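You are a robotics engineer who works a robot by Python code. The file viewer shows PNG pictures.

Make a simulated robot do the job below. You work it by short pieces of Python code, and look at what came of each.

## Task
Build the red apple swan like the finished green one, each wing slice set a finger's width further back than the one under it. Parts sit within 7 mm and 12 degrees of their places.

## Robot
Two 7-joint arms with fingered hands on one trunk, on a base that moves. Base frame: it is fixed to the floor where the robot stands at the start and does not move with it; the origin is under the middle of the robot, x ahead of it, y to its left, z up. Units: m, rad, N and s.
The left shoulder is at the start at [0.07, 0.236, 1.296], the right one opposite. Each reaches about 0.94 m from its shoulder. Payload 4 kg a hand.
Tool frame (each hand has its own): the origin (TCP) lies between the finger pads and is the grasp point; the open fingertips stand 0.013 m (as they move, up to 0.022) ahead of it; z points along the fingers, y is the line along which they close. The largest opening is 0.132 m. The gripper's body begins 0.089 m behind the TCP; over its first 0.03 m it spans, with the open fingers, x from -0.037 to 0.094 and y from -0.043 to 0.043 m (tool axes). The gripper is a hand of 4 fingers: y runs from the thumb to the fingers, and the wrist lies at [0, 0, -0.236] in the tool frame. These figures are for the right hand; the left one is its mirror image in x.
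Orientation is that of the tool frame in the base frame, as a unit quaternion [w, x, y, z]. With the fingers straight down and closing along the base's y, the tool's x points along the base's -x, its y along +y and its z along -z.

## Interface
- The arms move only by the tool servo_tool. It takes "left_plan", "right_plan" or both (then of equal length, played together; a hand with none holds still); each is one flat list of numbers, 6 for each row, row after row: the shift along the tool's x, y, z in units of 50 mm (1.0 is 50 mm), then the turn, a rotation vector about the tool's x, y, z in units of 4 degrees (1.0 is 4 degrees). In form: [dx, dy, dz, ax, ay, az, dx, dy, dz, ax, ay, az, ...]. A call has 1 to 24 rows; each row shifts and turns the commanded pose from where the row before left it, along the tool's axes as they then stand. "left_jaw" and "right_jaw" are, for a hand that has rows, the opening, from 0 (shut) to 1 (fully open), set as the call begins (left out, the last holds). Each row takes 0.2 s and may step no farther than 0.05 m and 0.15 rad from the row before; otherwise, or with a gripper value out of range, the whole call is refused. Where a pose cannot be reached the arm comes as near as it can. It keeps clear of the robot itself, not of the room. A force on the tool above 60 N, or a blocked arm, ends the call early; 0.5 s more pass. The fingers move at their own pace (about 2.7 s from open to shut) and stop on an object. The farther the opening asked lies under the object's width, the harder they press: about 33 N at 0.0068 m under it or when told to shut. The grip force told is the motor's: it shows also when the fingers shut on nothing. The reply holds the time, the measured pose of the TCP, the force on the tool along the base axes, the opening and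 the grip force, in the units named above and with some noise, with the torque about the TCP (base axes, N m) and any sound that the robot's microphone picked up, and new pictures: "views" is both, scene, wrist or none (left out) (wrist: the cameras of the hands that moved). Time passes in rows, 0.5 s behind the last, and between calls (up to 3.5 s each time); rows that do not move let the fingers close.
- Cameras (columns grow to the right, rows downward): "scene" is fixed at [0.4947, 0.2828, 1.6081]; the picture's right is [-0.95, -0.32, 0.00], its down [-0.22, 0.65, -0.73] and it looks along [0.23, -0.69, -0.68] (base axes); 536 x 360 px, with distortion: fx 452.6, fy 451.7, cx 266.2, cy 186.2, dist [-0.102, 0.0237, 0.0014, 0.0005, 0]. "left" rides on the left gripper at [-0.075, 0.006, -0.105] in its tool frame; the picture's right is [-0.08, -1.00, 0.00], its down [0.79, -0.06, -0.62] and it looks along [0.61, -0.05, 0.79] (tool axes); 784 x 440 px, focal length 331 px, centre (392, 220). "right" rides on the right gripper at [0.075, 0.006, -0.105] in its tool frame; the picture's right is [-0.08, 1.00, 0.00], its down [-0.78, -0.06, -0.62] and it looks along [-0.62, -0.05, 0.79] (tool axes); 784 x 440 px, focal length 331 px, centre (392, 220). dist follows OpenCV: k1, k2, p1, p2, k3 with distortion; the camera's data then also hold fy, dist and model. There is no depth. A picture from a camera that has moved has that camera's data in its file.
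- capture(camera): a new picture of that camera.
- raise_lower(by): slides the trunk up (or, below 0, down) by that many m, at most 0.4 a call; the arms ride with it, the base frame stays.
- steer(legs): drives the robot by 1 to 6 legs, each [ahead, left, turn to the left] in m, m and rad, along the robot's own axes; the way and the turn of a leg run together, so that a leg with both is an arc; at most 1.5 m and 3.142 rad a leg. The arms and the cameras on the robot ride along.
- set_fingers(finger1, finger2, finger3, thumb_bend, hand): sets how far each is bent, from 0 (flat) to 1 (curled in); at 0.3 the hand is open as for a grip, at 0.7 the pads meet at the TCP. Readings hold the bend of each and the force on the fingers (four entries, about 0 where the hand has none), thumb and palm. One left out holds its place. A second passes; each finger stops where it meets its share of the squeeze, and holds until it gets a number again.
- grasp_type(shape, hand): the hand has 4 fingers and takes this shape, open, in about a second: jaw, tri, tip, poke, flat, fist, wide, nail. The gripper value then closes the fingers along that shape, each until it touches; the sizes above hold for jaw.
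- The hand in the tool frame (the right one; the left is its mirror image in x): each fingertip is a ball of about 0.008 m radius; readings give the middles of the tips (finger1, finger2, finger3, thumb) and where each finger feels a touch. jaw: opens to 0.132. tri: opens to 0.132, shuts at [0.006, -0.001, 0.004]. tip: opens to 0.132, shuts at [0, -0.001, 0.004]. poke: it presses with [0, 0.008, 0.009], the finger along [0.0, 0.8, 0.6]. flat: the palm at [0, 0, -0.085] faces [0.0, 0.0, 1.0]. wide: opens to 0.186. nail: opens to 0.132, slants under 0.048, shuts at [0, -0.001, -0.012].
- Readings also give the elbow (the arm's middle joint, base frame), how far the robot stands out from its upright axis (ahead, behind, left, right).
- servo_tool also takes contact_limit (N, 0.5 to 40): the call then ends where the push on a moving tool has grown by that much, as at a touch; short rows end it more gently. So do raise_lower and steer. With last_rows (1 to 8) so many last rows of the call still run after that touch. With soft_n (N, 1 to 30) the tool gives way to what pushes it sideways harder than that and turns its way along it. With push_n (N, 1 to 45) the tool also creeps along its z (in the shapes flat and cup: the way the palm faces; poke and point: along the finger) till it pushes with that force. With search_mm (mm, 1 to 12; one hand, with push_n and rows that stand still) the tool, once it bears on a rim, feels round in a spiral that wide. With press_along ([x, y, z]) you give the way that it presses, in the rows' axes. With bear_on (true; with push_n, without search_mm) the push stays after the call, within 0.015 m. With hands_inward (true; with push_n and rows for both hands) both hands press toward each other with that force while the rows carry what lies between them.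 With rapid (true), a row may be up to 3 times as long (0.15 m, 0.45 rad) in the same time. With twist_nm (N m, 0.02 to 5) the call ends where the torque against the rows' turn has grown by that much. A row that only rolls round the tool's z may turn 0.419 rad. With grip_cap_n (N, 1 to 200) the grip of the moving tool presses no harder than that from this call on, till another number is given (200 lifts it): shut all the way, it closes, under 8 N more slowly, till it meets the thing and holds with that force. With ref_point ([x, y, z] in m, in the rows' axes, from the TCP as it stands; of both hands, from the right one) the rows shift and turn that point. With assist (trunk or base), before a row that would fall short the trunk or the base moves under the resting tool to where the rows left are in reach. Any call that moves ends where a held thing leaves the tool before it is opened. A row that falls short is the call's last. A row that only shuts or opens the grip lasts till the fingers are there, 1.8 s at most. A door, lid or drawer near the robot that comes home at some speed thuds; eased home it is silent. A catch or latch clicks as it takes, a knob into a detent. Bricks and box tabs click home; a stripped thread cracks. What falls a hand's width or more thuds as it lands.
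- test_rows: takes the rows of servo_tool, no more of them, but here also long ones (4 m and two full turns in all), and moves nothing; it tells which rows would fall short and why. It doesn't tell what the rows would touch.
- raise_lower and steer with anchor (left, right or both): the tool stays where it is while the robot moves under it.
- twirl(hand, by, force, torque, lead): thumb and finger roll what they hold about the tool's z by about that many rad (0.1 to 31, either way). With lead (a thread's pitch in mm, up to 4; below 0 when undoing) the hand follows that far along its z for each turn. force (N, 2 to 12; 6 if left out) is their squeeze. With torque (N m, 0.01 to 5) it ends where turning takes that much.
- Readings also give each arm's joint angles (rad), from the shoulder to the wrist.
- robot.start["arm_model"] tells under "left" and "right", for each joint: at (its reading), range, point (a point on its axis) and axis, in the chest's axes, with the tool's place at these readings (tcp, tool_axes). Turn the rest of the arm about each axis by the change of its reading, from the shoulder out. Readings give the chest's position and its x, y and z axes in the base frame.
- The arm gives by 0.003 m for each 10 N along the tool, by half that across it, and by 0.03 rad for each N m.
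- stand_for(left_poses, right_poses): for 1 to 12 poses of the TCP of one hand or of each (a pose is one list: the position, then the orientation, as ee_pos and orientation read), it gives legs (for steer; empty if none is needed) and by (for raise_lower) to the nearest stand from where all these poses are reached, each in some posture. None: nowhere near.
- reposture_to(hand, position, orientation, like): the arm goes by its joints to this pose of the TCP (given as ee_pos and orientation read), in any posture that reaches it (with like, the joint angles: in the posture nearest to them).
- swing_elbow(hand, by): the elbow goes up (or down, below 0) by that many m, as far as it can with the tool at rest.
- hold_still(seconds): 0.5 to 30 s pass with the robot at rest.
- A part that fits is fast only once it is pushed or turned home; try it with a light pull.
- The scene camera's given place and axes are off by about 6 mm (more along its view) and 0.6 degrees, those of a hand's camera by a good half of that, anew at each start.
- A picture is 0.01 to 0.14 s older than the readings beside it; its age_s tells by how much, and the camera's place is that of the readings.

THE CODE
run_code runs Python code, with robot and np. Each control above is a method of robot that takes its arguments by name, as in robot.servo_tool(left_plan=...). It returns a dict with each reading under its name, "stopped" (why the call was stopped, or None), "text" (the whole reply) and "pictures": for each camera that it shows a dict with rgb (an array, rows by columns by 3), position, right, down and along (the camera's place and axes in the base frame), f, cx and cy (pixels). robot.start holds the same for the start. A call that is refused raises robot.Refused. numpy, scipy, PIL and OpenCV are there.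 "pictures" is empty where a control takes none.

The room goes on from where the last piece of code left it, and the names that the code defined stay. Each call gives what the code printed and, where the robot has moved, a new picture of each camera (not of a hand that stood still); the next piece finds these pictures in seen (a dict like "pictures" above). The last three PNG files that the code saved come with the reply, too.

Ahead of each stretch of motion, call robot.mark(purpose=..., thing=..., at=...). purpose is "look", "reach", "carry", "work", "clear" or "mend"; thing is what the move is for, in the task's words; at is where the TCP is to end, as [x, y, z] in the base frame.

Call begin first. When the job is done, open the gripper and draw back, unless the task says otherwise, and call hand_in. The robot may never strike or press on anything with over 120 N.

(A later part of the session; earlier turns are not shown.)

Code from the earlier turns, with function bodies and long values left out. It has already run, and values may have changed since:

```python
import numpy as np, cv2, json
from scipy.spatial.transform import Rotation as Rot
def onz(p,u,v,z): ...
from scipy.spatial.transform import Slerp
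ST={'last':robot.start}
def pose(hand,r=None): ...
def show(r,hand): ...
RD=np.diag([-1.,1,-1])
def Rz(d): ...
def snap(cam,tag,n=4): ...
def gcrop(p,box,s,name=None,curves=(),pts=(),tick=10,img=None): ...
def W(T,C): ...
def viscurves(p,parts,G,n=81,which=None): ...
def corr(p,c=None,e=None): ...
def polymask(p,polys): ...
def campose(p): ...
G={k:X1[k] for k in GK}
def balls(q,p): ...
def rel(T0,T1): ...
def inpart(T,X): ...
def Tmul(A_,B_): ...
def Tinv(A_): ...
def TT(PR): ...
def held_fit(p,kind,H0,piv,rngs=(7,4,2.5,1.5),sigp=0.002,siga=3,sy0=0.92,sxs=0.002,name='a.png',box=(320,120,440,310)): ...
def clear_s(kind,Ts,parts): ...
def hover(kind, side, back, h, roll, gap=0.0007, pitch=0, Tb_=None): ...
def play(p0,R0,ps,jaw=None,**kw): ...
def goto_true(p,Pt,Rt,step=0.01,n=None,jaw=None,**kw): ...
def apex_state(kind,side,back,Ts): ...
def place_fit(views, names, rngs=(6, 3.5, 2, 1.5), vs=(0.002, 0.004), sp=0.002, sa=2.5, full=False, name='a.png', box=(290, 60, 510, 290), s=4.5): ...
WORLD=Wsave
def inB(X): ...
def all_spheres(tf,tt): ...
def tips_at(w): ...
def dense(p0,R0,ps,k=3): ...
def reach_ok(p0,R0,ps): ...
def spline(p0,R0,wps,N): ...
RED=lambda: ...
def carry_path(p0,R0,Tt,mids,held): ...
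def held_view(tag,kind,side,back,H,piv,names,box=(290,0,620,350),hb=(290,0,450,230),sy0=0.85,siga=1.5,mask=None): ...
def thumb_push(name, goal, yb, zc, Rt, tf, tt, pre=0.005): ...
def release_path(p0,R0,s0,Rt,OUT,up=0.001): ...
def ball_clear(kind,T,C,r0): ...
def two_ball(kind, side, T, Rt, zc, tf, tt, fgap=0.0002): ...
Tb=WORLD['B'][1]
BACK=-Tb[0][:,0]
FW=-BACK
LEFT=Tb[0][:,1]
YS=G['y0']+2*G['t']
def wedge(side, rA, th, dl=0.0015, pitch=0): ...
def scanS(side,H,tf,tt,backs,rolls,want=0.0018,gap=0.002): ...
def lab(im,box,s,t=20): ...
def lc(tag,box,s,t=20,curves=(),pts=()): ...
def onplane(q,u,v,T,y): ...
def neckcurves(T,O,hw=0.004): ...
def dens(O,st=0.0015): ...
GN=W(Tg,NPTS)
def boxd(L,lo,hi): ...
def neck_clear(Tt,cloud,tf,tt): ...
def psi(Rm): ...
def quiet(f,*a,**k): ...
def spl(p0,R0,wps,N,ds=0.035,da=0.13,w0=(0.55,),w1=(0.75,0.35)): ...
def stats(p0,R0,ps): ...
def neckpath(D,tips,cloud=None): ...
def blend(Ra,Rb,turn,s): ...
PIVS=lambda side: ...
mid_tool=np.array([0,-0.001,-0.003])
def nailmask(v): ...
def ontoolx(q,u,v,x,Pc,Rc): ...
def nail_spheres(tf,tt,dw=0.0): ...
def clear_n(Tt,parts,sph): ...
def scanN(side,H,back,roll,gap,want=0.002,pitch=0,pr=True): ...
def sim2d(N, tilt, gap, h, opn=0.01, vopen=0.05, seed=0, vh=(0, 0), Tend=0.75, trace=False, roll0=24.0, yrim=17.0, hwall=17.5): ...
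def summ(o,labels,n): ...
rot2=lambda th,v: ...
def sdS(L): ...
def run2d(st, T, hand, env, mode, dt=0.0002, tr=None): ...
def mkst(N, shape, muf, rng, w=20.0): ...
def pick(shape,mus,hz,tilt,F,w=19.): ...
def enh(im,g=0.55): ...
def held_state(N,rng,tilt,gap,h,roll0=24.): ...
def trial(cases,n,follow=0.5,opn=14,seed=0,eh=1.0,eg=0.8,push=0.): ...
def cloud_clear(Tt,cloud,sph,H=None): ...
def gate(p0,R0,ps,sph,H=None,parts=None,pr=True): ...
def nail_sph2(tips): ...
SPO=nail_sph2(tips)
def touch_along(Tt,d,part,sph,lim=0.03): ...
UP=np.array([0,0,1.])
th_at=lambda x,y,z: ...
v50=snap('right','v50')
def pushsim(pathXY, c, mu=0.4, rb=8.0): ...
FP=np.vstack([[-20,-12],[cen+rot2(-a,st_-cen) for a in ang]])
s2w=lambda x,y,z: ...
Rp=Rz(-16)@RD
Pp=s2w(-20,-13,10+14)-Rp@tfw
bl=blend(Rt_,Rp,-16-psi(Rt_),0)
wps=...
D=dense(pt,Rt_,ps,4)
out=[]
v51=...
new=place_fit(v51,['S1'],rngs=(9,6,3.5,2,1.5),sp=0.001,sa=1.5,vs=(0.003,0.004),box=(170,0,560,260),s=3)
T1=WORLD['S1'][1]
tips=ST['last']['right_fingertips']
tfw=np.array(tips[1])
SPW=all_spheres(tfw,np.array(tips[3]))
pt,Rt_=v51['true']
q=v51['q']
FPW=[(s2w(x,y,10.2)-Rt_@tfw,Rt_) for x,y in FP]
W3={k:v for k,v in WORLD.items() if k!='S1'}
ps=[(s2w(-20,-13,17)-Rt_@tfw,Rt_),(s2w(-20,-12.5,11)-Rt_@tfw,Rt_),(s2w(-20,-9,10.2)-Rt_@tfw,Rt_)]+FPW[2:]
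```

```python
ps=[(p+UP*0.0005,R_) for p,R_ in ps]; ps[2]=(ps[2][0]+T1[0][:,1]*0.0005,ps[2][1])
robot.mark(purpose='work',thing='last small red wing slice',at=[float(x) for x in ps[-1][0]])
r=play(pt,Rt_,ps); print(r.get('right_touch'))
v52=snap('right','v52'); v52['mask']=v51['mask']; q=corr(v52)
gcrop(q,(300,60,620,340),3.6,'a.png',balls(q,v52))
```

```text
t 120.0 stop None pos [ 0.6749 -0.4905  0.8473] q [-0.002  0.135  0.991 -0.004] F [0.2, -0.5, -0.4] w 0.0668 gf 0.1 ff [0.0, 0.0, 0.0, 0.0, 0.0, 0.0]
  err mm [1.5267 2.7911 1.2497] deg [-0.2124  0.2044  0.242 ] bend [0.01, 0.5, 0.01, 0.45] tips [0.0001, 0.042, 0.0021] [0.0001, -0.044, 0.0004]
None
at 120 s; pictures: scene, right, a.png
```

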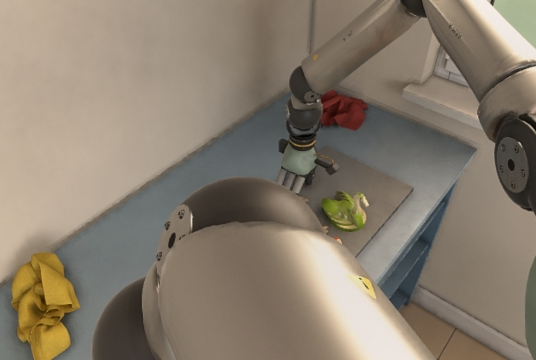

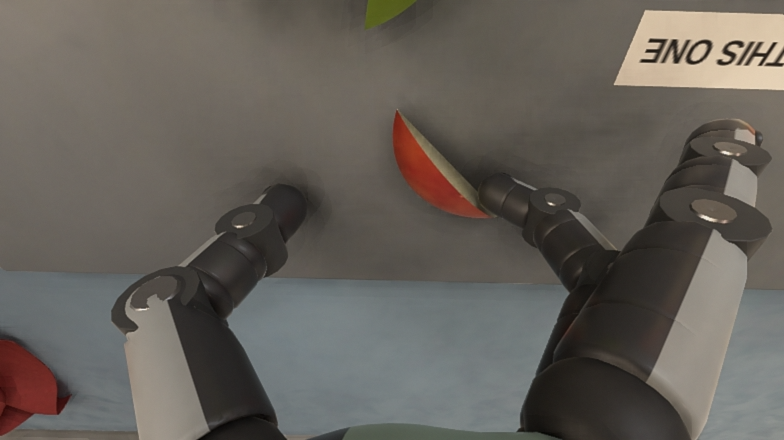

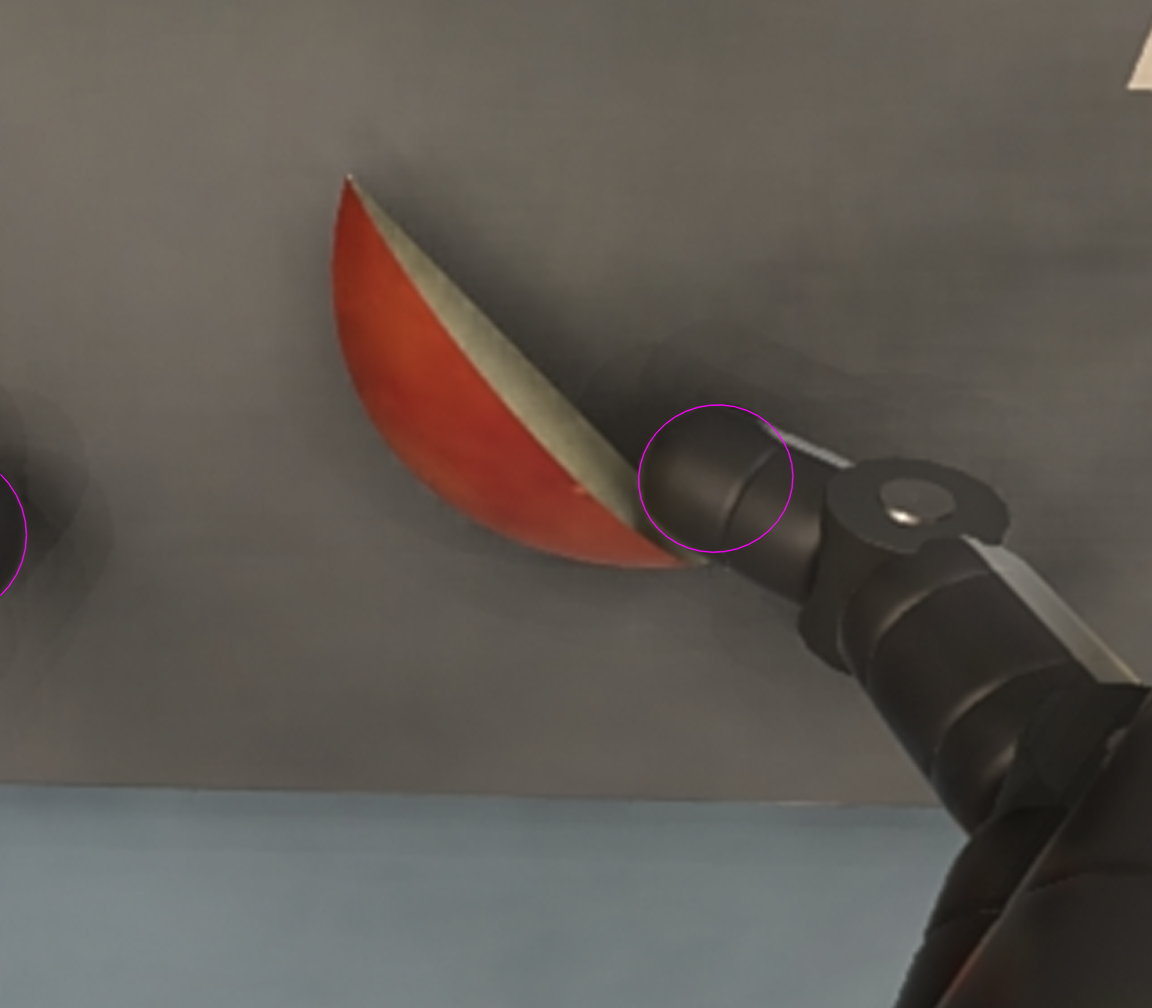

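```python
q=corr(v52); a=onz(q,300+349/3.6,60+174/3.6,0.833); b=onz(q,300+708/3.6,60+565/3.6,0.833); ex=(a-b)/np.linalg.norm(a-b); print(np.linalg.norm(a-b))
Rm=np.stack([ex,np.cross(UP,ex),UP],1); WORLD['S1']=('S',(Rm,(a+b)/2-Rm@[0,YS,0.019]))
new=place_fit(v52,['S1'],rngs=(6,3.5,2,1.5),sp=0.003,sa=3,vs=(0.002,0.004),box=(340,0,560,240),s=4); WORLD.update(new); T1=WORLD['S1'][1]
print(W(T1,np.array([0,YS,0.019])),psi(T1[0]@Rz(180)@RD))
TIP26=[[0.0232,0.1013,-0.01],[0.0002,0.0208,-0.0117],[-0.0231,0.1005,-0.0096],[-0.0002,-0.0229,-0.0132]]
TIPC=[[0.023,0.0898,-0.0031],[-0.0004,0.012,-0.0106],[-0.023,0.0898,-0.0031],[-0.0003,-0.0168,-0.0134]]
TIPH=[[0.0227,0.0821,0.0007],[0.0003,0.0099,-0.0111],[-0.0231,0.0815,0.0022],[0.001,-0.0148,-0.0129]]
W3={k:v for k,v in WORLD.items() if k!='S1'}
for dyaw in (0,-4,-8):
    Rn=Rz(dyaw)@T1[0]@Rz(180)@RD@Rot.from_euler('x',-2,degrees=True).as_matrix(); Pn=W(T1,np.array([-0.004,0.0282,0.019]))-Rn@mid_tool
    print(dyaw,[clear_n((Rn,Pn),W3,nail_sph2(t_)) for t_ in (TIP26,TIPC,TIPH)],np.round(cloud_clear((Rn,Pn),GN,nail_sph2(TIP26))),inB(W((Rn,Pn),np.array(TIP26)[[0,2]])).round(0).tolist(),W((Rn,Pn),np.array(TIPC)[[0,2]]).round(3).tolist())
```

```text
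0.06896706851140988
S1x=0.0021(0.0002), S1y=-0.0003(0.0003), S1c=1.7516(0.2965)
[('v52', 'gS-1', 11, 0.1), ('v52', 'S1', 80, 0.08)]
v52 true-ee [-1.285  -1.6955  0.1082]
S1 moved (array([ 2.8521, -0.3079,  0.    ]), array([0.    , 0.    , 1.7516]))
[ 0.6744 -0.4659  0.833 ] 24.75037688076065
0 [(0.0066, 'Sf:50'), (0.018, 'Sf:51'), (0.025, 'Sf:51')] [  85.   46. 1000.] [[-51.0, -53.0, 11.0], [-18.0, -85.0, 10.0]] [[0.623, -0.399, 0.836], [0.665, -0.38, 0.836]]
-4 [(0.0089, 'Sf:50'), (0.019100000000000002, 'Sf:51'), (0.0257, 'Sf:51')] [  91.   42. 1000.] [[-45.0, -57.0, 11.0], [-15.0, -92.0, 10.0]] [[0.628, -0.395, 0.836], [0.671, -0.379, 0.836]]
-8 [(0.012199999999999999, 'Mf:50'), (0.0212, 'Sf:51'), (0.0273, 'Sf:51')] [  95.   41. 1000.] [[-39.0, -61.0, 11.0], [-11.0, -98.0, 10.0]] [[0.633, -0.392, 0.836], [0.678, -0.379, 0.836]]
at 120 s; pictures: a.png
```

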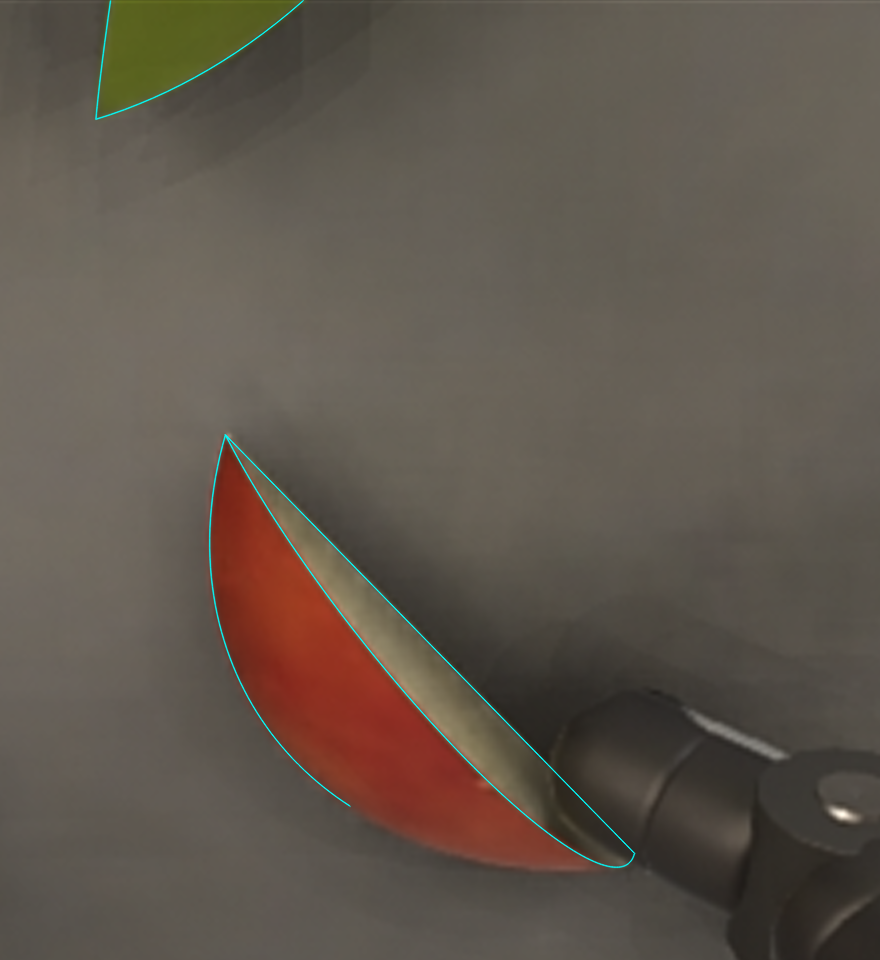

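```python
pt,Rt_=v52['true']; print('finger in slice',inpart(T1,W((Rt_,pt),tfw)))
Rn=Rz(-1)@T1[0]@Rz(180)@RD@Rot.from_euler('x',-2,degrees=True).as_matrix(); Pn=W(T1,np.array([-0.0035,0.0282,0.019]))-Rn@mid_tool
IN1=-T1[0][:,1]; EX1=T1[0][:,0]
Pa=pt+IN1*0.006+UP*0.010; psA=[(pt+IN1*0.003+UP*0.003,Rt_),(Pa,Rt_)]
bl=blend(Rt_,Rn,psi(Rn)-psi(Rt_),0)
psB=spl(Pa,Rt_,[(Pn+UP*0.026-EX1*0.009,bl(0.55,0.55),3.2),(Pn+UP*0.011-EX1*0.004,bl(0.9,0.9),2.2),(Pn+UP*0.0025,Rn,1.6)],8); stats(Pa,Rt_,psB)
def nail_at(w):
    f=np.clip((w-0.048)/0.02,0,1); z=-0.0117+f*0.0138
    return nail_sph2([[0.023,0.1025,-0.011],[0,0.008+w/2,z],[-0.023,0.1025,-0.011],[0,-0.010-w/2,z-0.0016]])
D=[(Pa,Rt_)]*5+dense(Pa,Rt_,psB,4); out=[]
for i,x in enumerate(D):
    w=max(0.026,0.068-0.049*i*0.05); sp=nail_at(w); out.append((clear_n(TT(x),{'S1':WORLD['S1']},sp)[0],clear_n(TT(x),W3,sp)[0]))
out=np.array(out)*1e3; print(out.T.round(1))
if out[:,0].min()>3 and out[:,1].min()>5.5 and reach_ok(pt,Rt_,psA+psB):
    robot.mark(purpose='reach',thing='last small red wing slice',at=[float(x) for x in Pn])
    r=play(pt,Rt_,psA); r=play(Pa,Rt_,psB,jaw=0.026/0.132); print(r['right_fingertips'])
    v53=snap('right','v53'); v53['mask']=nailmask(v53)
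    new=place_fit(v53,['S1'],sp=0.002,sa=2,box=(290,100,520,330),s=4.5)
    print('TCP in slice',inpart(new['S1'][1],v53['true'][0]),rel((new['S1'][1][0]@Rz(180)@RD,pt),(v53['true'][1],pt))[1])
```

```text
finger in slice [[-15.3172  11.0171  30.8476]]
rows 8 max 0.0113 0.124
[[   7.2    6.3    5.3    4.5    4.2    5.6    7.1    8.7   10.4   11.3
    11.9   12.6   13.3   13.3   13.1   13.    12.9   11.7   11.2   10.8
    10.5    9.     7.9    6.9    6.6    5.8    5.3    5.     5.1    5.2
     5.2    5.2    5.2    5.2    5.     4.8    4.6]
 [1000.  1000.  1000.  1000.  1000.  1000.  1000.  1000.  1000.  1000.
  1000.  1000.  1000.  1000.  1000.  1000.  1000.    36.5   34.    31.6
    29.1   25.5   22.    18.7   15.6   13.2   11.1    9.1    7.3    6.6
     5.9    5.4    5.     4.8    4.7    4.5    4.5]]
at 120 s; pictures: none, as the robot has not moved
```

```python
OUT1=T1[0][:,1]; dpush=np.array([[-15.3,-8.5],[-15.8,1.0]])
th_,ap_,_,_=pushsim(dpush,25); print(th_,ap_)
Rq=T1[0]@Rz(th_); Aq=W(T1,np.array([ap_[0]*1e-3,YS+ap_[1]*1e-3,0.019])); Tq=(Rq,Aq-Rq@[0,YS,0.019])
Pq=pt+OUT1*0.0095-EX1*0.0005
Rn=Tq[0]@Rz(180)@RD@Rot.from_euler('x',-2,degrees=True).as_matrix(); Pn=W(Tq,np.array([-0.004,0.0282,0.019]))-Rn@mid_tool
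IN1=-Tq[0][:,1]; EXq=Tq[0][:,0]
Pa=Pq+IN1*0.007+UP*0.011; psA=[(pt+(Pq-pt)*0.5,Rt_),(Pq,Rt_),(Pq+IN1*0.003+UP*0.003,Rt_),(Pa,Rt_)]
bl=blend(Rt_,Rn,psi(Rn)-psi(Rt_),0)
psB=spl(Pa,Rt_,[(Pn+UP*0.027-EXq*0.005,bl(0.6,0.6),3.2),(Pn+UP*0.016-EXq*0.001,bl(0.93,0.93),2),(Pn+UP*0.009,Rn,1.2)],7); stats(Pa,Rt_,psB)
D=[(Pa,Rt_)]*5+dense(Pa,Rt_,psB,4); out=[]
for i,x in enumerate(D):
    w=max(0.026,0.068-0.049*i*0.05); sp=nail_at(w); out.append((clear_n(TT(x),{'S1':('S',Tq)},sp)[0],clear_n(TT(x),W3,sp)[0]))
out=np.array(out)*1e3; print(out.min(0).round(1))
if out[:,0].min()>3 and out[:,1].min()>10 and reach_ok(pt,Rt_,psA+psB):
    robot.mark(purpose='work',thing='last small red wing slice',at=[float(x) for x in Pq])
    r=play(pt,Rt_,psA)
    robot.mark(purpose='reach',thing='last small red wing slice',at=[float(x) for x in Pn])
    r=play(Pa,Rt_,psB,jaw=0.026/0.132); print(r['right_fingertips'])
    v53=snap('right','v53'); v53['mask']=nailmask(v53); WORLD['S1']=('S',Tq)
    new=place_fit(v53,['S1'],rngs=(10,7,4,2.5,1.5),sp=0.003,sa=3,box=(290,100,520,330),s=4.5)
    print('TCP in slice',inpart(new['S1'][1],v53['true'][0]),rel((new['S1'][1][0]@Rz(180)@RD,pt),(v53['true'][1],pt))[1])
```

```text
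-9.022719221952142 [-0.6528  6.695 ]
rows 7 max 0.0096 0.116
[ 5.  16.2]
t 121.3 stop None pos [ 0.6772 -0.4941  0.8583] q [-0.001  0.135  0.991 -0.004] F [-0.1, 0.1, -0.2] w 0.0668 gf 0.0 ff [0.0, 0.1, 0.0, 0.1, 0.0, 0.0]
  err mm [ 1.051  -0.2244 -0.1082] deg [ 0.1743  0.0338 -0.0094] bend [0.01, 0.5, 0.01, 0.45] tips [0.0001, 0.042, 0.0021] [0.0001, -0.044, 0.0004]
t 123.2 stop None pos [ 0.686  -0.4763  0.8393] q [-0.001 -0.139  0.99   0.019] F [-0.1, -0.3, -0.4] w 0.0262 gf 0.1 ff [0.1, 0.0, 0.0, 0.0, 0.1, 0.0]
  err mm [2.3056 1.5702 0.2633] deg [ 0.2175 -0.1349  0.2537] bend [0.02, 0.68, 0.03, 0.5] tips [-0.0002, 0.0198, -0.0112] [-0.0007, -0.0236, -0.0125]
[[0.0227, 0.102, -0.0114], [-0.0002, 0.0198, -0.0112], [-0.0227, 0.0999, -0.0099], [-0.0007, -0.0236, -0.0125]]
S1x=-0.0004(0.0017), S1y=-0.0009(0.0017), S1c=-0.1436(0.2692)
[('v53', 'S1', 65, 0.09)]
v53 true-ee [-1.1692 -1.1059  0.1741]
S1 moved (array([-0.5125, -0.8697,  0.    ]), array([ 0.    ,  0.    , -0.1436]))
TCP in slice [[-4.777  27.8148 25.4741]] [-2.2052 -0.2288 -0.191 ]
at 123 s; pictures: scene, right, a.png
```

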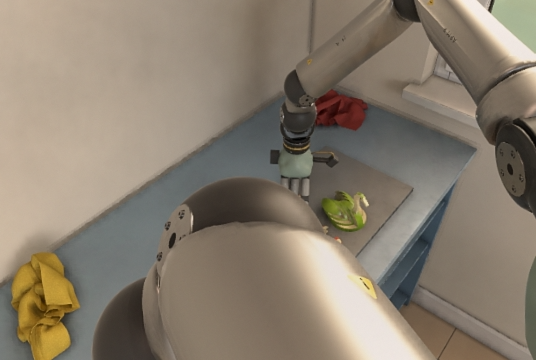

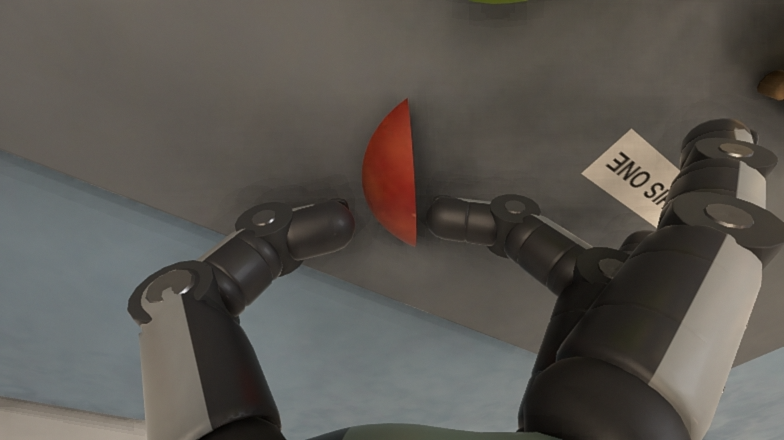

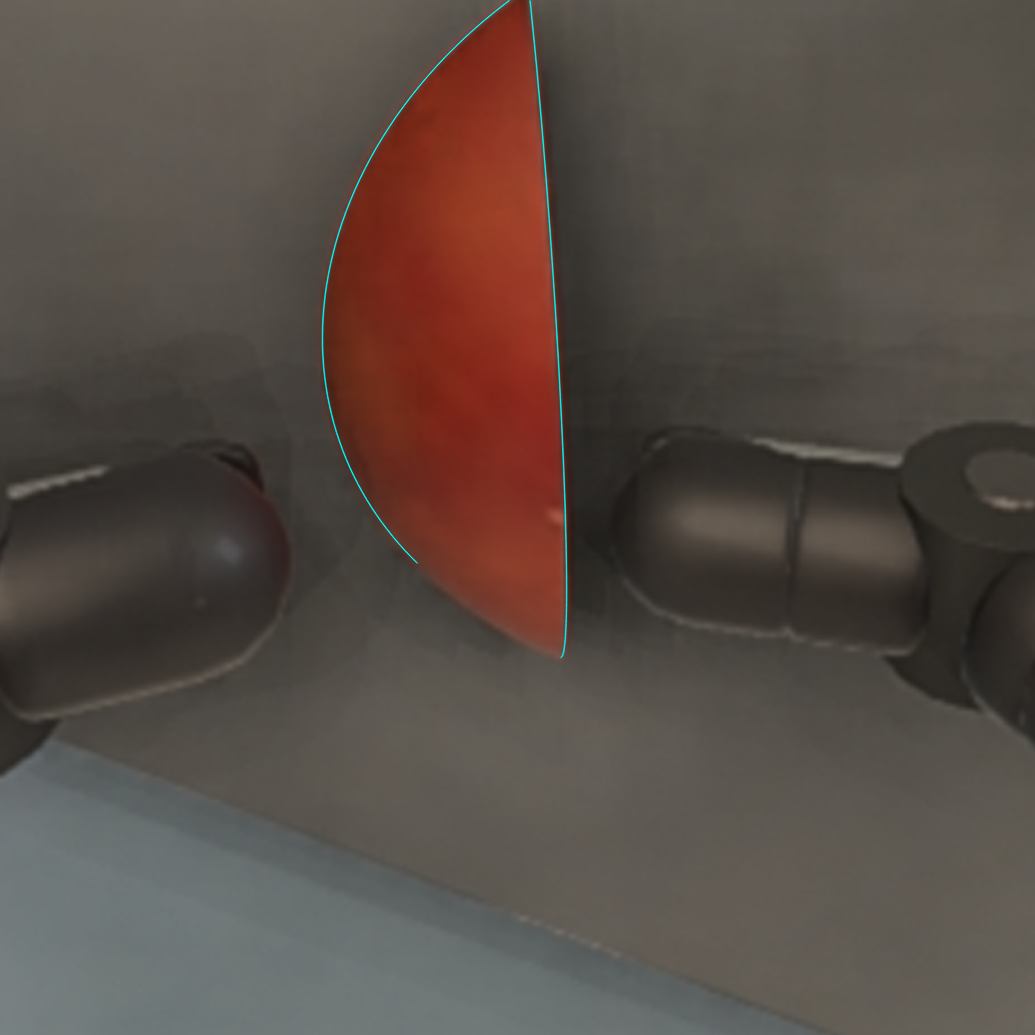

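```python
WORLD.update(new); T1=WORLD['S1'][1]
Rn=T1[0]@Rz(180)@RD@Rot.from_euler('x',-2.2,degrees=True).as_matrix(); mt=np.array([0,-0.0019,-0.0022])
Pn=W(T1,np.array([-0.004,0.0287,0.019]))-Rn@mt
r=goto_true(v53,Pn+UP*0.0015,Rn,n=2)
r=robot.servo_tool(right_plan=[0.]*6*2,push_n=3); ST['last']=r; show(r,'right'); print(r['right_fingertips'],r.get('right_touch'))
if r['right_finger forces'][4]>0.3:
    r=robot.servo_tool(right_plan=[0,0,0.016,0,0,0]+[0.]*6*3,right_jaw=0.0,grip_cap_n=5,push_n=5); ST['last']=r; show(r,'right'); print(r['right_fingertips'],r.get('right_touch'),r['right_bend'])
    v54=snap('right','v54'); v54['mask']=nailmask(v54)
    HN1=Tmul(Tinv((Rn,Pn)),T1); PIVN1=np.array([-0.003,0.029,0.024])
    K2,im=held_fit(v54,'S',HN1,PIVN1,sy0=0.9,siga=8,rngs=(9,6,4,2.5,1.5),box=(310,100,480,290)); print(rel(HN1,K2))
```

```text
t 124.0 stop None pos [ 0.683  -0.4754  0.833 ] q [-0.001 -0.137  0.99   0.02 ] F [0.7, 0.0, 0.3] w 0.0258 gf 0.0 ff [0.0, 0.1, 0.1, 0.0, 0.8, 0.0]
  rows 2 step err mm [-1.9566  0.0512  0.7995] tips [-0.0005, 0.0206, -0.011] [0.0002, -0.0219, -0.0126]
t 124.9 stop None pos [ 0.6815 -0.4757  0.831 ] q [-0.001 -0.137  0.99   0.018] F [0.5, 0.0, 2.9] w 0.0264 gf 0.1 ff [0.0, 0.0, 0.1, 0.0, 2.5, 0.0]
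[[0.0227, 0.102, -0.0114], [-0.0005, 0.0206, -0.011], [-0.0237, 0.0995, -0.0093], [0.0002, -0.0219, -0.0126]] [None, None, None, [0.0, -0.0235, -0.0042]]
t 126.7 stop None pos [ 0.6822 -0.4739  0.8313] q [-0.001 -0.138  0.99   0.022] F [-0.2, -0.6, 8.1] w 0.0126 gf 5.0 ff [1.9, 3.1, 2.1, 0.0, 5.8, 0.0]
[[0.0225, 0.0948, -0.0052], [-0.0004, 0.0117, -0.0125], [-0.0226, 0.0934, -0.0052], [-0.0002, -0.0178, -0.0126]] [[0.0228, 0.0937, 0.0008], [0.0007, 0.0059, -0.0108], [-0.0227, 0.0943, 0.0007], [-0.0005, -0.0129, -0.0039]] [0.09, 0.73, 0.09, 0.54]
x=-0.0014(0.0008), y=0.0010(0.0001), z=0.0012(0.0015), a=-6.5525(0.2943), b=0.9831(1.9158), c=-0.2945(0.1211), sx=1.0000(0.0020), sy=0.9017(0.0160)
[('v54', 'it', 68, 0.11)]
tips [[-2.9, 14.1, 27.0], [-2.9, 43.5, 29.3]] rot in tool [-6.5525 -0.9936  0.2566]
(array([-1.9807, -1.583 ,  4.5984]), array([-6.5525,  0.9831, -0.2945]))
at 127 s; pictures: scene, right, a.png
```

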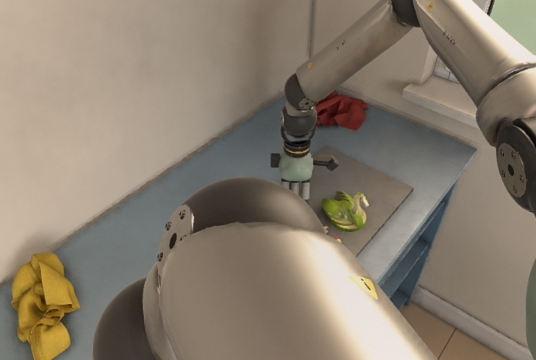

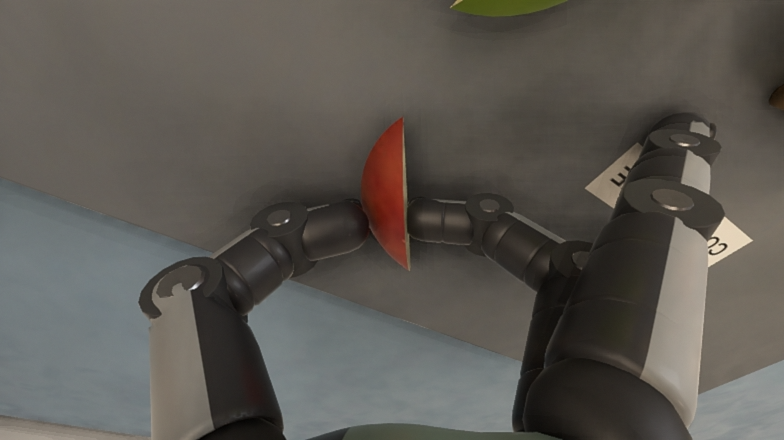

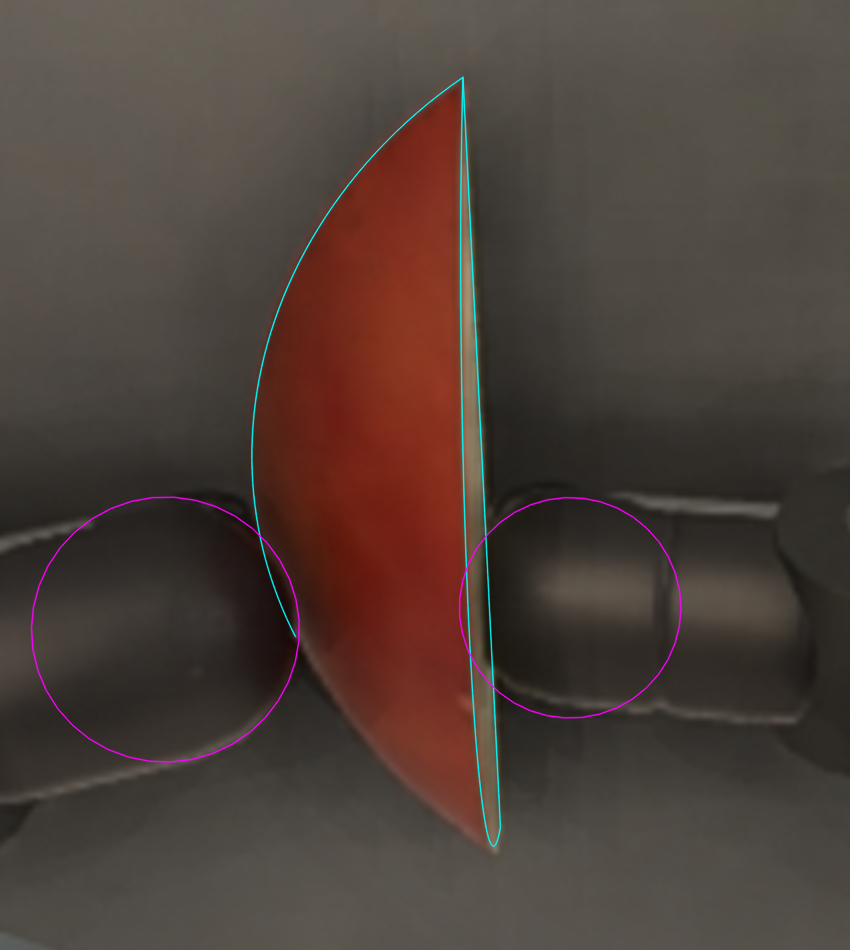

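```python
robot.mark(purpose='carry',thing='last small red wing slice',at=[float(x) for x in W(Tb,np.array([-0.036,0.03,0.032]))])
p0,R0=pose('right')
r=play(p0,R0,[(p0+[0,0,z],R0) for z in (0.004,0.010,0.016)])
print(r['right_fingertips'],r.get('right_touch'))
v55=snap('right','v55'); v55['mask']=nailmask(v55)
K0=(K2[0]@Rot.from_euler('x',-15,degrees=True).as_matrix(),None); piv=np.array([0,0.022,0.024]); K0=(K0[0],W(K2,piv)-K0[0]@piv)
K3,im=held_fit(v55,'S',K0,PIVN1,sy0=0.87,siga=8,rngs=(10,7,4,2.5,1.5),box=(310,90,480,290))
print(rel(K2,K3))
```

```text
t 127.7 stop None pos [ 0.6829 -0.4755  0.8443] q [-0.002 -0.137  0.99   0.019] F [0.3, 0.7, -1.0] w 0.0075 gf 5.0 ff [0.0, 4.2, 0.0, 0.0, 3.7, 0.1]
  err mm [ 0.7 -1.6 -3. ] deg [-0.3565  0.0686 -0.1106] bend [0.16, 0.74, 0.22, 0.9] tips [0.0001, 0.0091, -0.0114] [0.0, -0.0155, -0.0132]
[[0.0235, 0.0873, -0.0009], [0.0001, 0.0091, -0.0114], [-0.0227, 0.082, 0.0011], [0.0, -0.0155, -0.0132]] [None, [0.0006, 0.0049, -0.0074], None, [0.0035, -0.0075, -0.008]]
x=0.0012(0.0005), y=0.0012(0.0004), z=-0.0010(0.0008), a=-4.3764(0.2908), b=-0.2080(0.9197), c=-4.5160(0.2473), sx=0.9999(0.0020), sy=0.8815(0.0135)
[('v55', 'it', 79, 0.09)]
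tips [[-2.6, 15.1, 24.6], [-4.6, 36.8, 36.2]] rot in tool [-4.4564  1.6686  4.1166]
(array([-1.042 , -5.7682,  7.903 ]), array([-19.3686,  -0.7993,  -4.4704]))
at 128 s; pictures: scene, right, a.png
```

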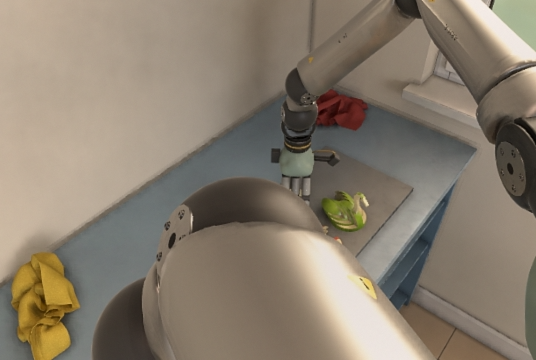

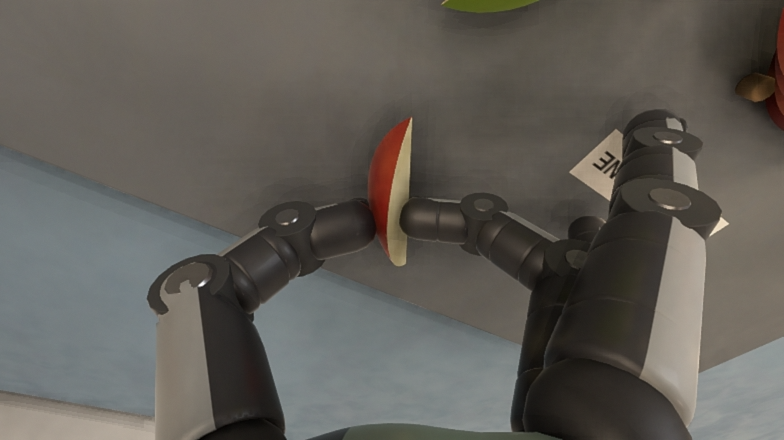

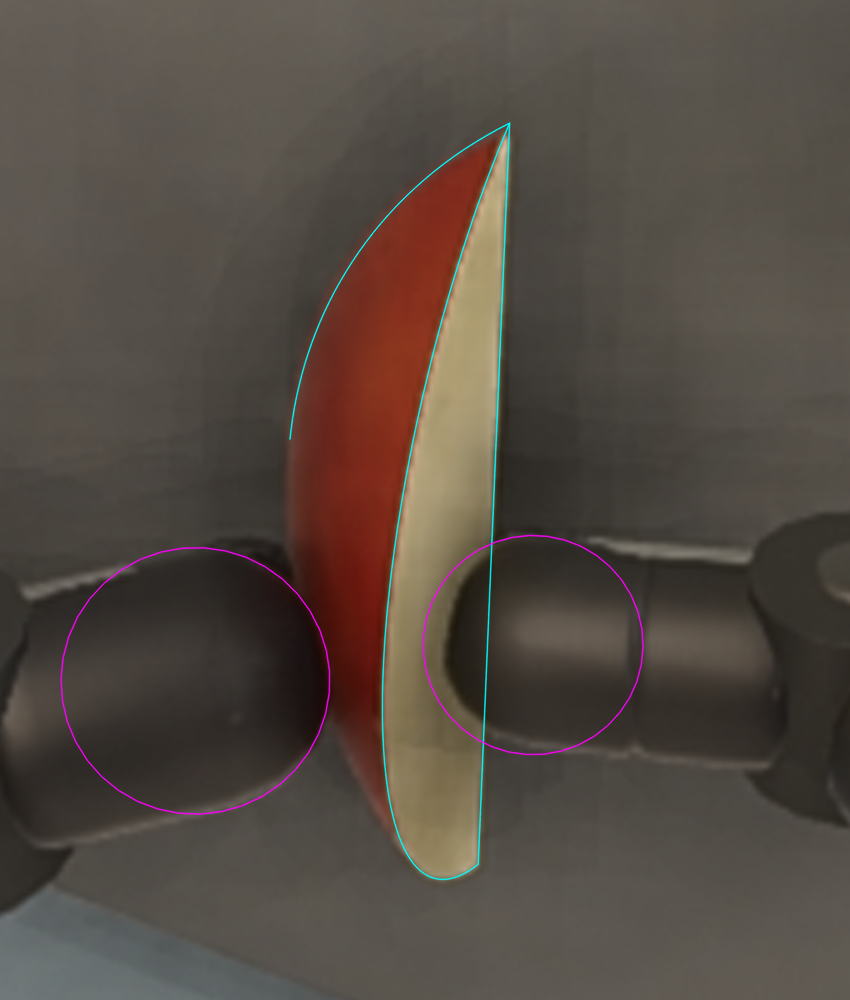

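```python
tips=ST['last']['right_fingertips']; SP0=nail_sph2(TIPH); SP1=nail_at(0.018)
print('slice in tool',np.degrees((Rot.from_matrix(K3[0])*Rot.from_matrix((Rz(180)@RD).T).inv()).as_rotvec()),'apex',W(K3,[0,YS,0.019])*1e3)
S1T=WORLD.pop('S1') if 'S1' in WORLD else S1T
apex_state('M',1,0.024,WORLD['Mn'][1])
def relpose(h,back=0.0095,gap=0.0037,roll=49): return Tmul(hover('S',1,back,h,roll,gap=gap,Tb_=WORLD['Mn'][1]),Tinv(K3))
for h in (0.0195,0.020,0.0205,0.021): print(h,clear_n(relpose(h),RED(),SP0),clear_n(relpose(h),RED(),SP1))
Trel=relpose(0.0205); Ph=Trel[1]+UP*0.011+LEFT*0.002; Rh=Trel[0]; print(Trel[1],psi(Rh))
e0,R0=pose('right'); p0=e0+(v53['true'][0]-pose('right',v53['r'])[0])
bl=blend(R0,Rh,psi(Rh)-psi(R0),0)
wps=[(p0+[-0.003,0.002,0.032],bl(0.06,0.0),1.8),(np.array([0.655,-0.445,0.908]),bl(0.35,0.2)),(np.array([0.595,-0.385,0.912]),bl(0.7,0.6)),(Ph+[0.004,-0.003,0.022],bl(0.97,0.97)),(Ph,Rh,1.8)]
ps=spl(p0,R0,wps,None,ds=0.028,da=0.13); gt=gate(p0,R0,ps,SP0,K3)
if gt['neck']>15 and gt['hand']>8 and gt['sl']>7 and gt['ok'] and len(ps)<=24:
    robot.mark(purpose='carry',thing='last small red wing slice',at=[float(x) for x in Trel[1]])
    r=play(p0,R0,ps); print(r['right_fingertips'],r.get('right_touch'),r['right_joint angles'])
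    v56=snap('right','v56'); v56['mask']=nailmask(v56)
    K4,im=held_fit(v56,'S',K3,PIVN1,sy0=0.86,siga=2,sigp=0.001,box=(310,90,480,290),name='b.png'); print(rel(K3,K4))
    v56['extra']={'_held':('S',Tmul(TT(campose(v56)),K4))}
    new=place_fit(v56,['Mn','Sf'],sp=0.0008,sa=0.8,box=(300,60,560,400),s=3.4)
```

```text
slice in tool [-23.7592  -0.0563   4.5533] apex [ 2.9215  7.4777 -4.504 ]
M side 1: back 23.4 (nominal 24), gap 2.0, up -0.0, roll out -0.0, nose down 0.0, nose out 2.6
0.0195 (0.0007, 'Mn:23') (0.0005, 'Mn:22')
0.02 (0.0009, 'Mn:23') (0.0009, 'Mn:22')
0.0205 (0.0013, 'Mn:23') (0.0013, 'Mn:22')
0.021 (0.0017, 'Mn:23') (0.0017, 'Mn:22')
[ 0.5466 -0.3459  0.8654] -105.17260717366173
rows 20 max 0.0177 0.13
green neck [15. 47. 60.] red neck [86. 80. 99.] hand-parts [(11.7, 'Mn:22')] min (0.011699999999999999, 'Mn:22') slice-parts [30.3, 37.4, 42.7, 47.7, 51.8, 54.7, 56.0, 56.1, 55.1, 47.4, 40.5, 35.2, 31.6, 28.6, 28.2, 26.7, 24.9, 19.8, 14.0, 11.0] board 7.2 reach True
t 135.3 stop None pos [ 0.5462 -0.3433  0.8773] q [0.186 0.774 0.595 0.111] F [-0.3, 0.1, -0.2] w 0.0064 gf 4.6 ff [0.1, 4.0, 0.0, 0.1, 3.6, 0.0]
  err mm [1.479  1.8566 0.8822] deg [-0.0781  0.3066 -0.3651] bend [0.22, 0.74, 0.23, 0.9] tips [0.0001, 0.0091, -0.0114] [0.0, -0.0155, -0.0132]
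[[0.0236, 0.0834, 0.001], [0.0001, 0.0091, -0.0114], [-0.0227, 0.082, 0.0011], [0.0, -0.0155, -0.0132]] [None, [0.0002, 0.004, -0.0067], None, [0.0002, -0.0073, -0.0087]] [1.908, 2.396, -2.334, 2.48, -1.045, -0.897, 2.15]
x=-0.0004(0.0005), y=0.0001(0.0005), z=-0.0001(0.0008), a=1.7659(0.4840), b=-1.0359(1.7431), c=0.5376(0.6028), sx=0.9998(0.0020), sy=0.8645(0.0412)
[('v56', 'it', 35, 0.07)]
tips [[-2.3, 15.0, 25.1], [-3.9, 37.0, 36.0]] rot in tool [ 1.6899  0.8651 -0.936 ]
(array([ 0.3121,  0.9028, -0.8775]), array([ 1.7659, -1.0359,  0.5376]))
Mnx=0.0000(0.0001), Mny=0.0001(0.0001), Mnc=-0.9870(0.1811), Sfx=-0.0002(0.0005), Sfy=-0.0000(0.0002), Sfc=-0.1854(0.7444)
[('v56', 'B', 47, 0.15), ('v56', 'G', 54, 0.1), ('v56', 'gL1', 6, 0.17), ('v56', 'gM1', 4, 0.28), ('v56', 'gS1', 25, 0.26), ('v56', 'gL-1', 51, 0.23), ('v56', 'gM-1', 50, 0.31), ('v56', 'gS-1', 17, 0.24), ('v56', 'Lf', 35, 0.22), ('v56', 'Ln', 71, 0.15), ('v56', 'Mn', 76, 0.11), ('v56', 'Mf', 20, 0.4), ('v56', 'Sf', 22, 0.34)]
v56 true-ee [-0.5692 -0.5    -0.4528]
M side 1: back 23.5 (nominal 24), gap 2.1, up -0.0, roll out -0.0, nose down 0.0, nose out 1.6
S side -1: back 38.1 (nominal 36), gap 2.5, up -0.0, roll out -0.0, nose down -0.0, nose out 2.6
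at 135 s; pictures: scene, right, b.png, a.png
```

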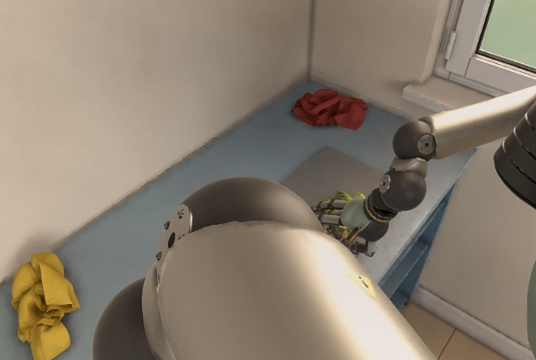

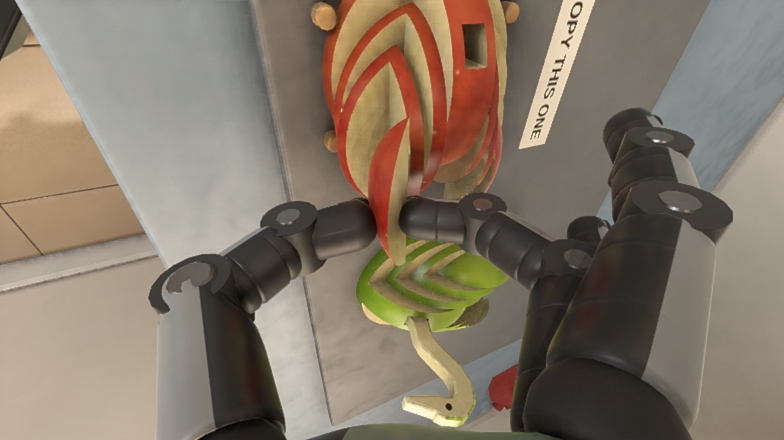

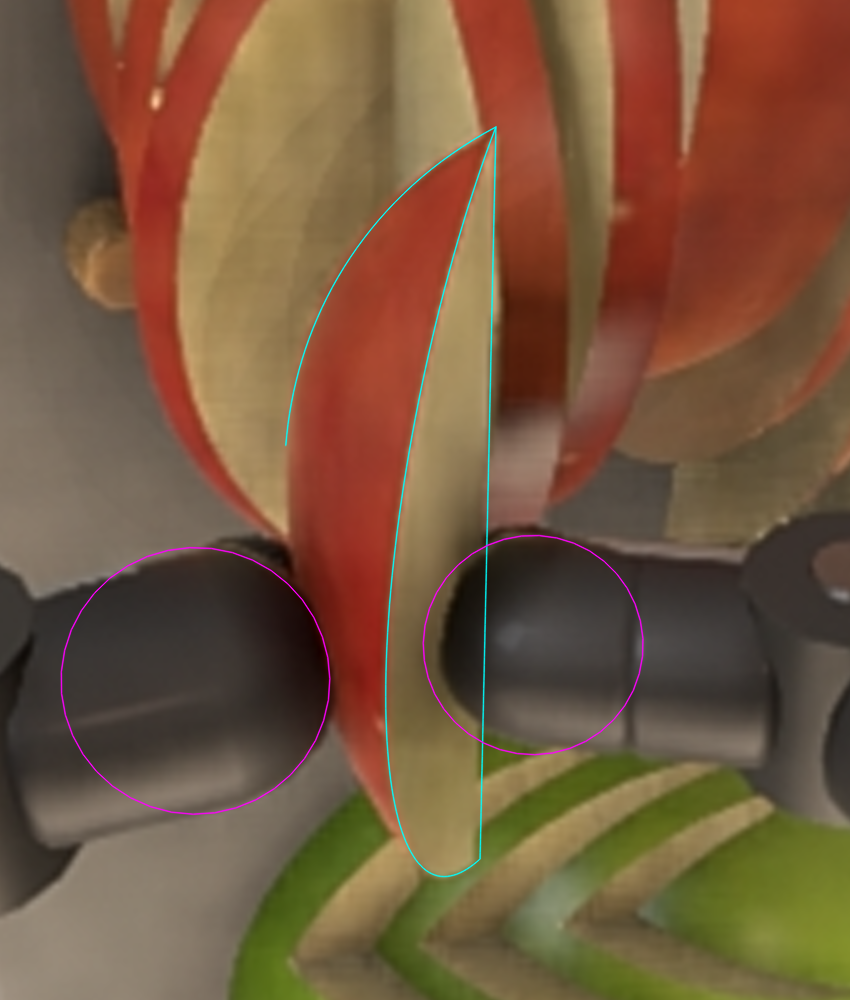

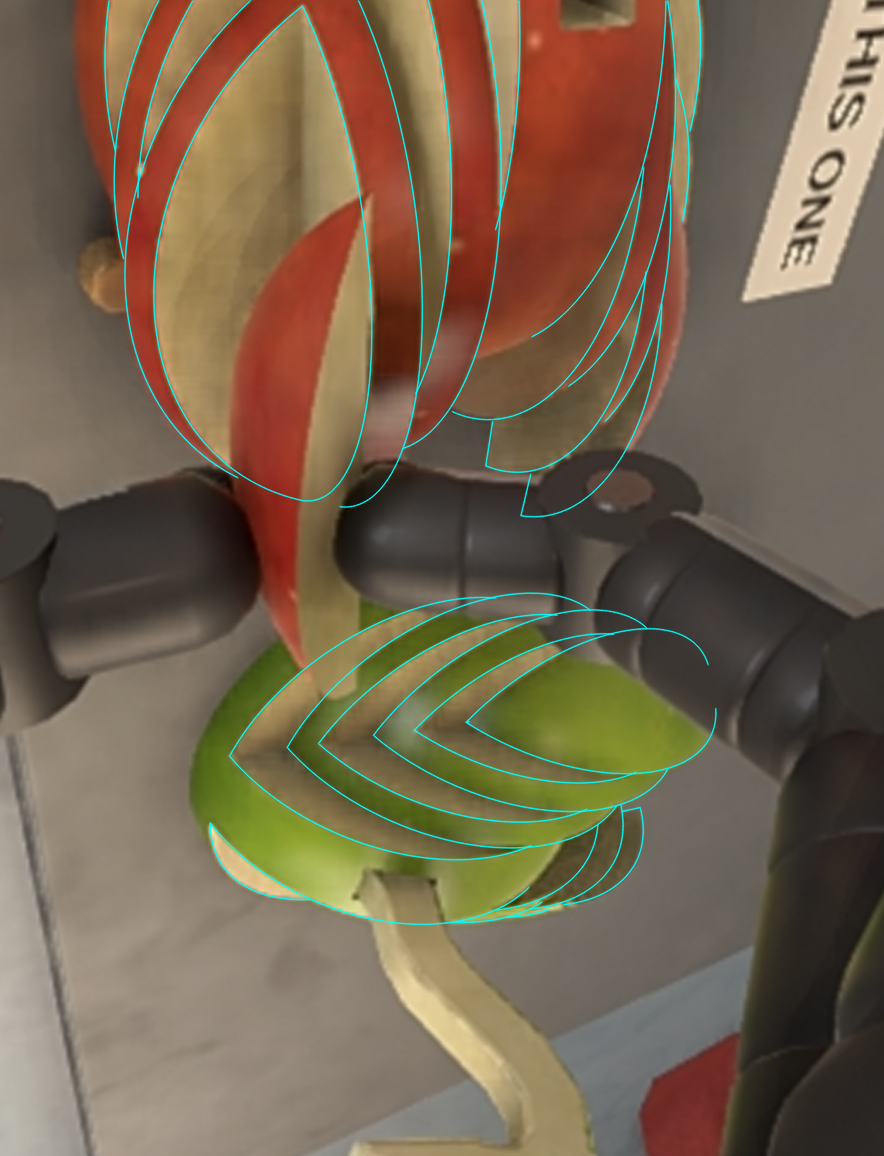

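```python
WORLD['Mn']=new['Mn']
KK=(Slerp([0,1],Rot.from_matrix([K3[0],K4[0]]))(0.5).as_matrix(),None); KK=(KK[0],(W(K3,PIVN1)+W(K4,PIVN1))/2-KK[0]@PIVN1)
def relpose(h,back=0.0095,gap=0.0037,roll=49): return Tmul(hover('S',1,back,h,roll,gap=gap,Tb_=WORLD['Mn'][1]),Tinv(KK))
Trel=relpose(0.0203,roll=48.5); pt,Rt_=v56['true']
print('move',Tb[0].T@(Trel[1]-pt)*1e3,clear_n(Trel,RED(),SP0),clear_n(Trel,RED(),SP1),clear_s('S',Tmul(Trel,KK),RED()))
if clear_n(Trel,RED(),SP0)[0]>0.0008 and reach_ok(pt,Rt_,[TT(Trel)]):
    r=goto_true(v56,Trel[1],Trel[0],n=4); print(r.get('right_touch'),r['right_joint angles'])
    v57=snap('right','v57'); v57['mask']=nailmask(v57); v57['extra']={'_held':('S',Tmul(TT(campose(v57)),KK))}
    new=place_fit(v57,['Mn'],sp=0.0004,sa=0.5,box=(300,20,560,340),s=3.4)
    Tt=TT(v57['true']); apex_state('S',1,0.036,Tmul(Tt,KK)); print(clear_n(Tt,RED(),SP0),clear_n(Tt,RED(),SP1),clear_s('S',Tmul(Tt,KK),RED()))
    print('apex rel. to Mn',inpart(new['Mn'][1],W(Tmul(Tt,KK),np.array([0,YS,0.019])))-[0,19.55,19])
```

```text
move [ -1.34    -1.312  -11.4418] (0.0013, 'Mn:23') (0.0013, 'Mn:22') 0.0036999999999998492
t 136.5 stop None pos [ 0.5463 -0.345   0.8651] q [0.194 0.778 0.587 0.116] F [0.7, -0.9, -0.2] w 0.0064 gf 5.1 ff [0.1, 3.9, 0.0, 0.1, 3.5, 0.1]
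  rows 4 step err mm [-0.6329  0.0262 -0.7582] tips [0.0001, 0.0091, -0.0114] [0.0, -0.0155, -0.0132]
[None, [0.0, 0.0045, -0.007], None, [0.0013, -0.0082, -0.0092]] [1.801, 2.344, -2.365, 2.471, -0.84, -0.918, 2.094]
Mnx=0.0000(0.0001), Mny=-0.0001(0.0001), Mnc=-0.0100(0.1823)
[('v57', 'B', 46, 0.13), ('v57', 'G', 56, 0.1), ('v57', 'gL1', 6, 0.17), ('v57', 'gM1', 2, 0.38), ('v57', 'gS1', 6, 0.09), ('v57', 'gL-1', 59, 0.24), ('v57', 'gM-1', 47, 0.23), ('v57', 'gS-1', 17, 0.18), ('v57', 'Lf', 24, 0.36), ('v57', 'Ln', 63, 0.14), ('v57', 'Mn', 79, 0.23), ('v57', 'Mf', 12, 0.51), ('v57', 'Sf', 15, 0.43)]
v57 true-ee [ 0.3046 -0.2421  0.7313]
M side 1: back 23.4 (nominal 24), gap 2.1, up -0.0, roll out -0.0, nose down 0.0, nose out 1.6
S side 1: back 32.9 (nominal 36), gap 5.5, up 20.8, roll out 48.9, nose down -1.0, nose out 1.4
(0.0016, 'Mn:23') (0.0016, 'Mn:22') 0.0036226144008982275
apex rel. to Mn [[-9.2349  3.7389 20.7658]]
at 136 s; pictures: scene, right, a.png
```

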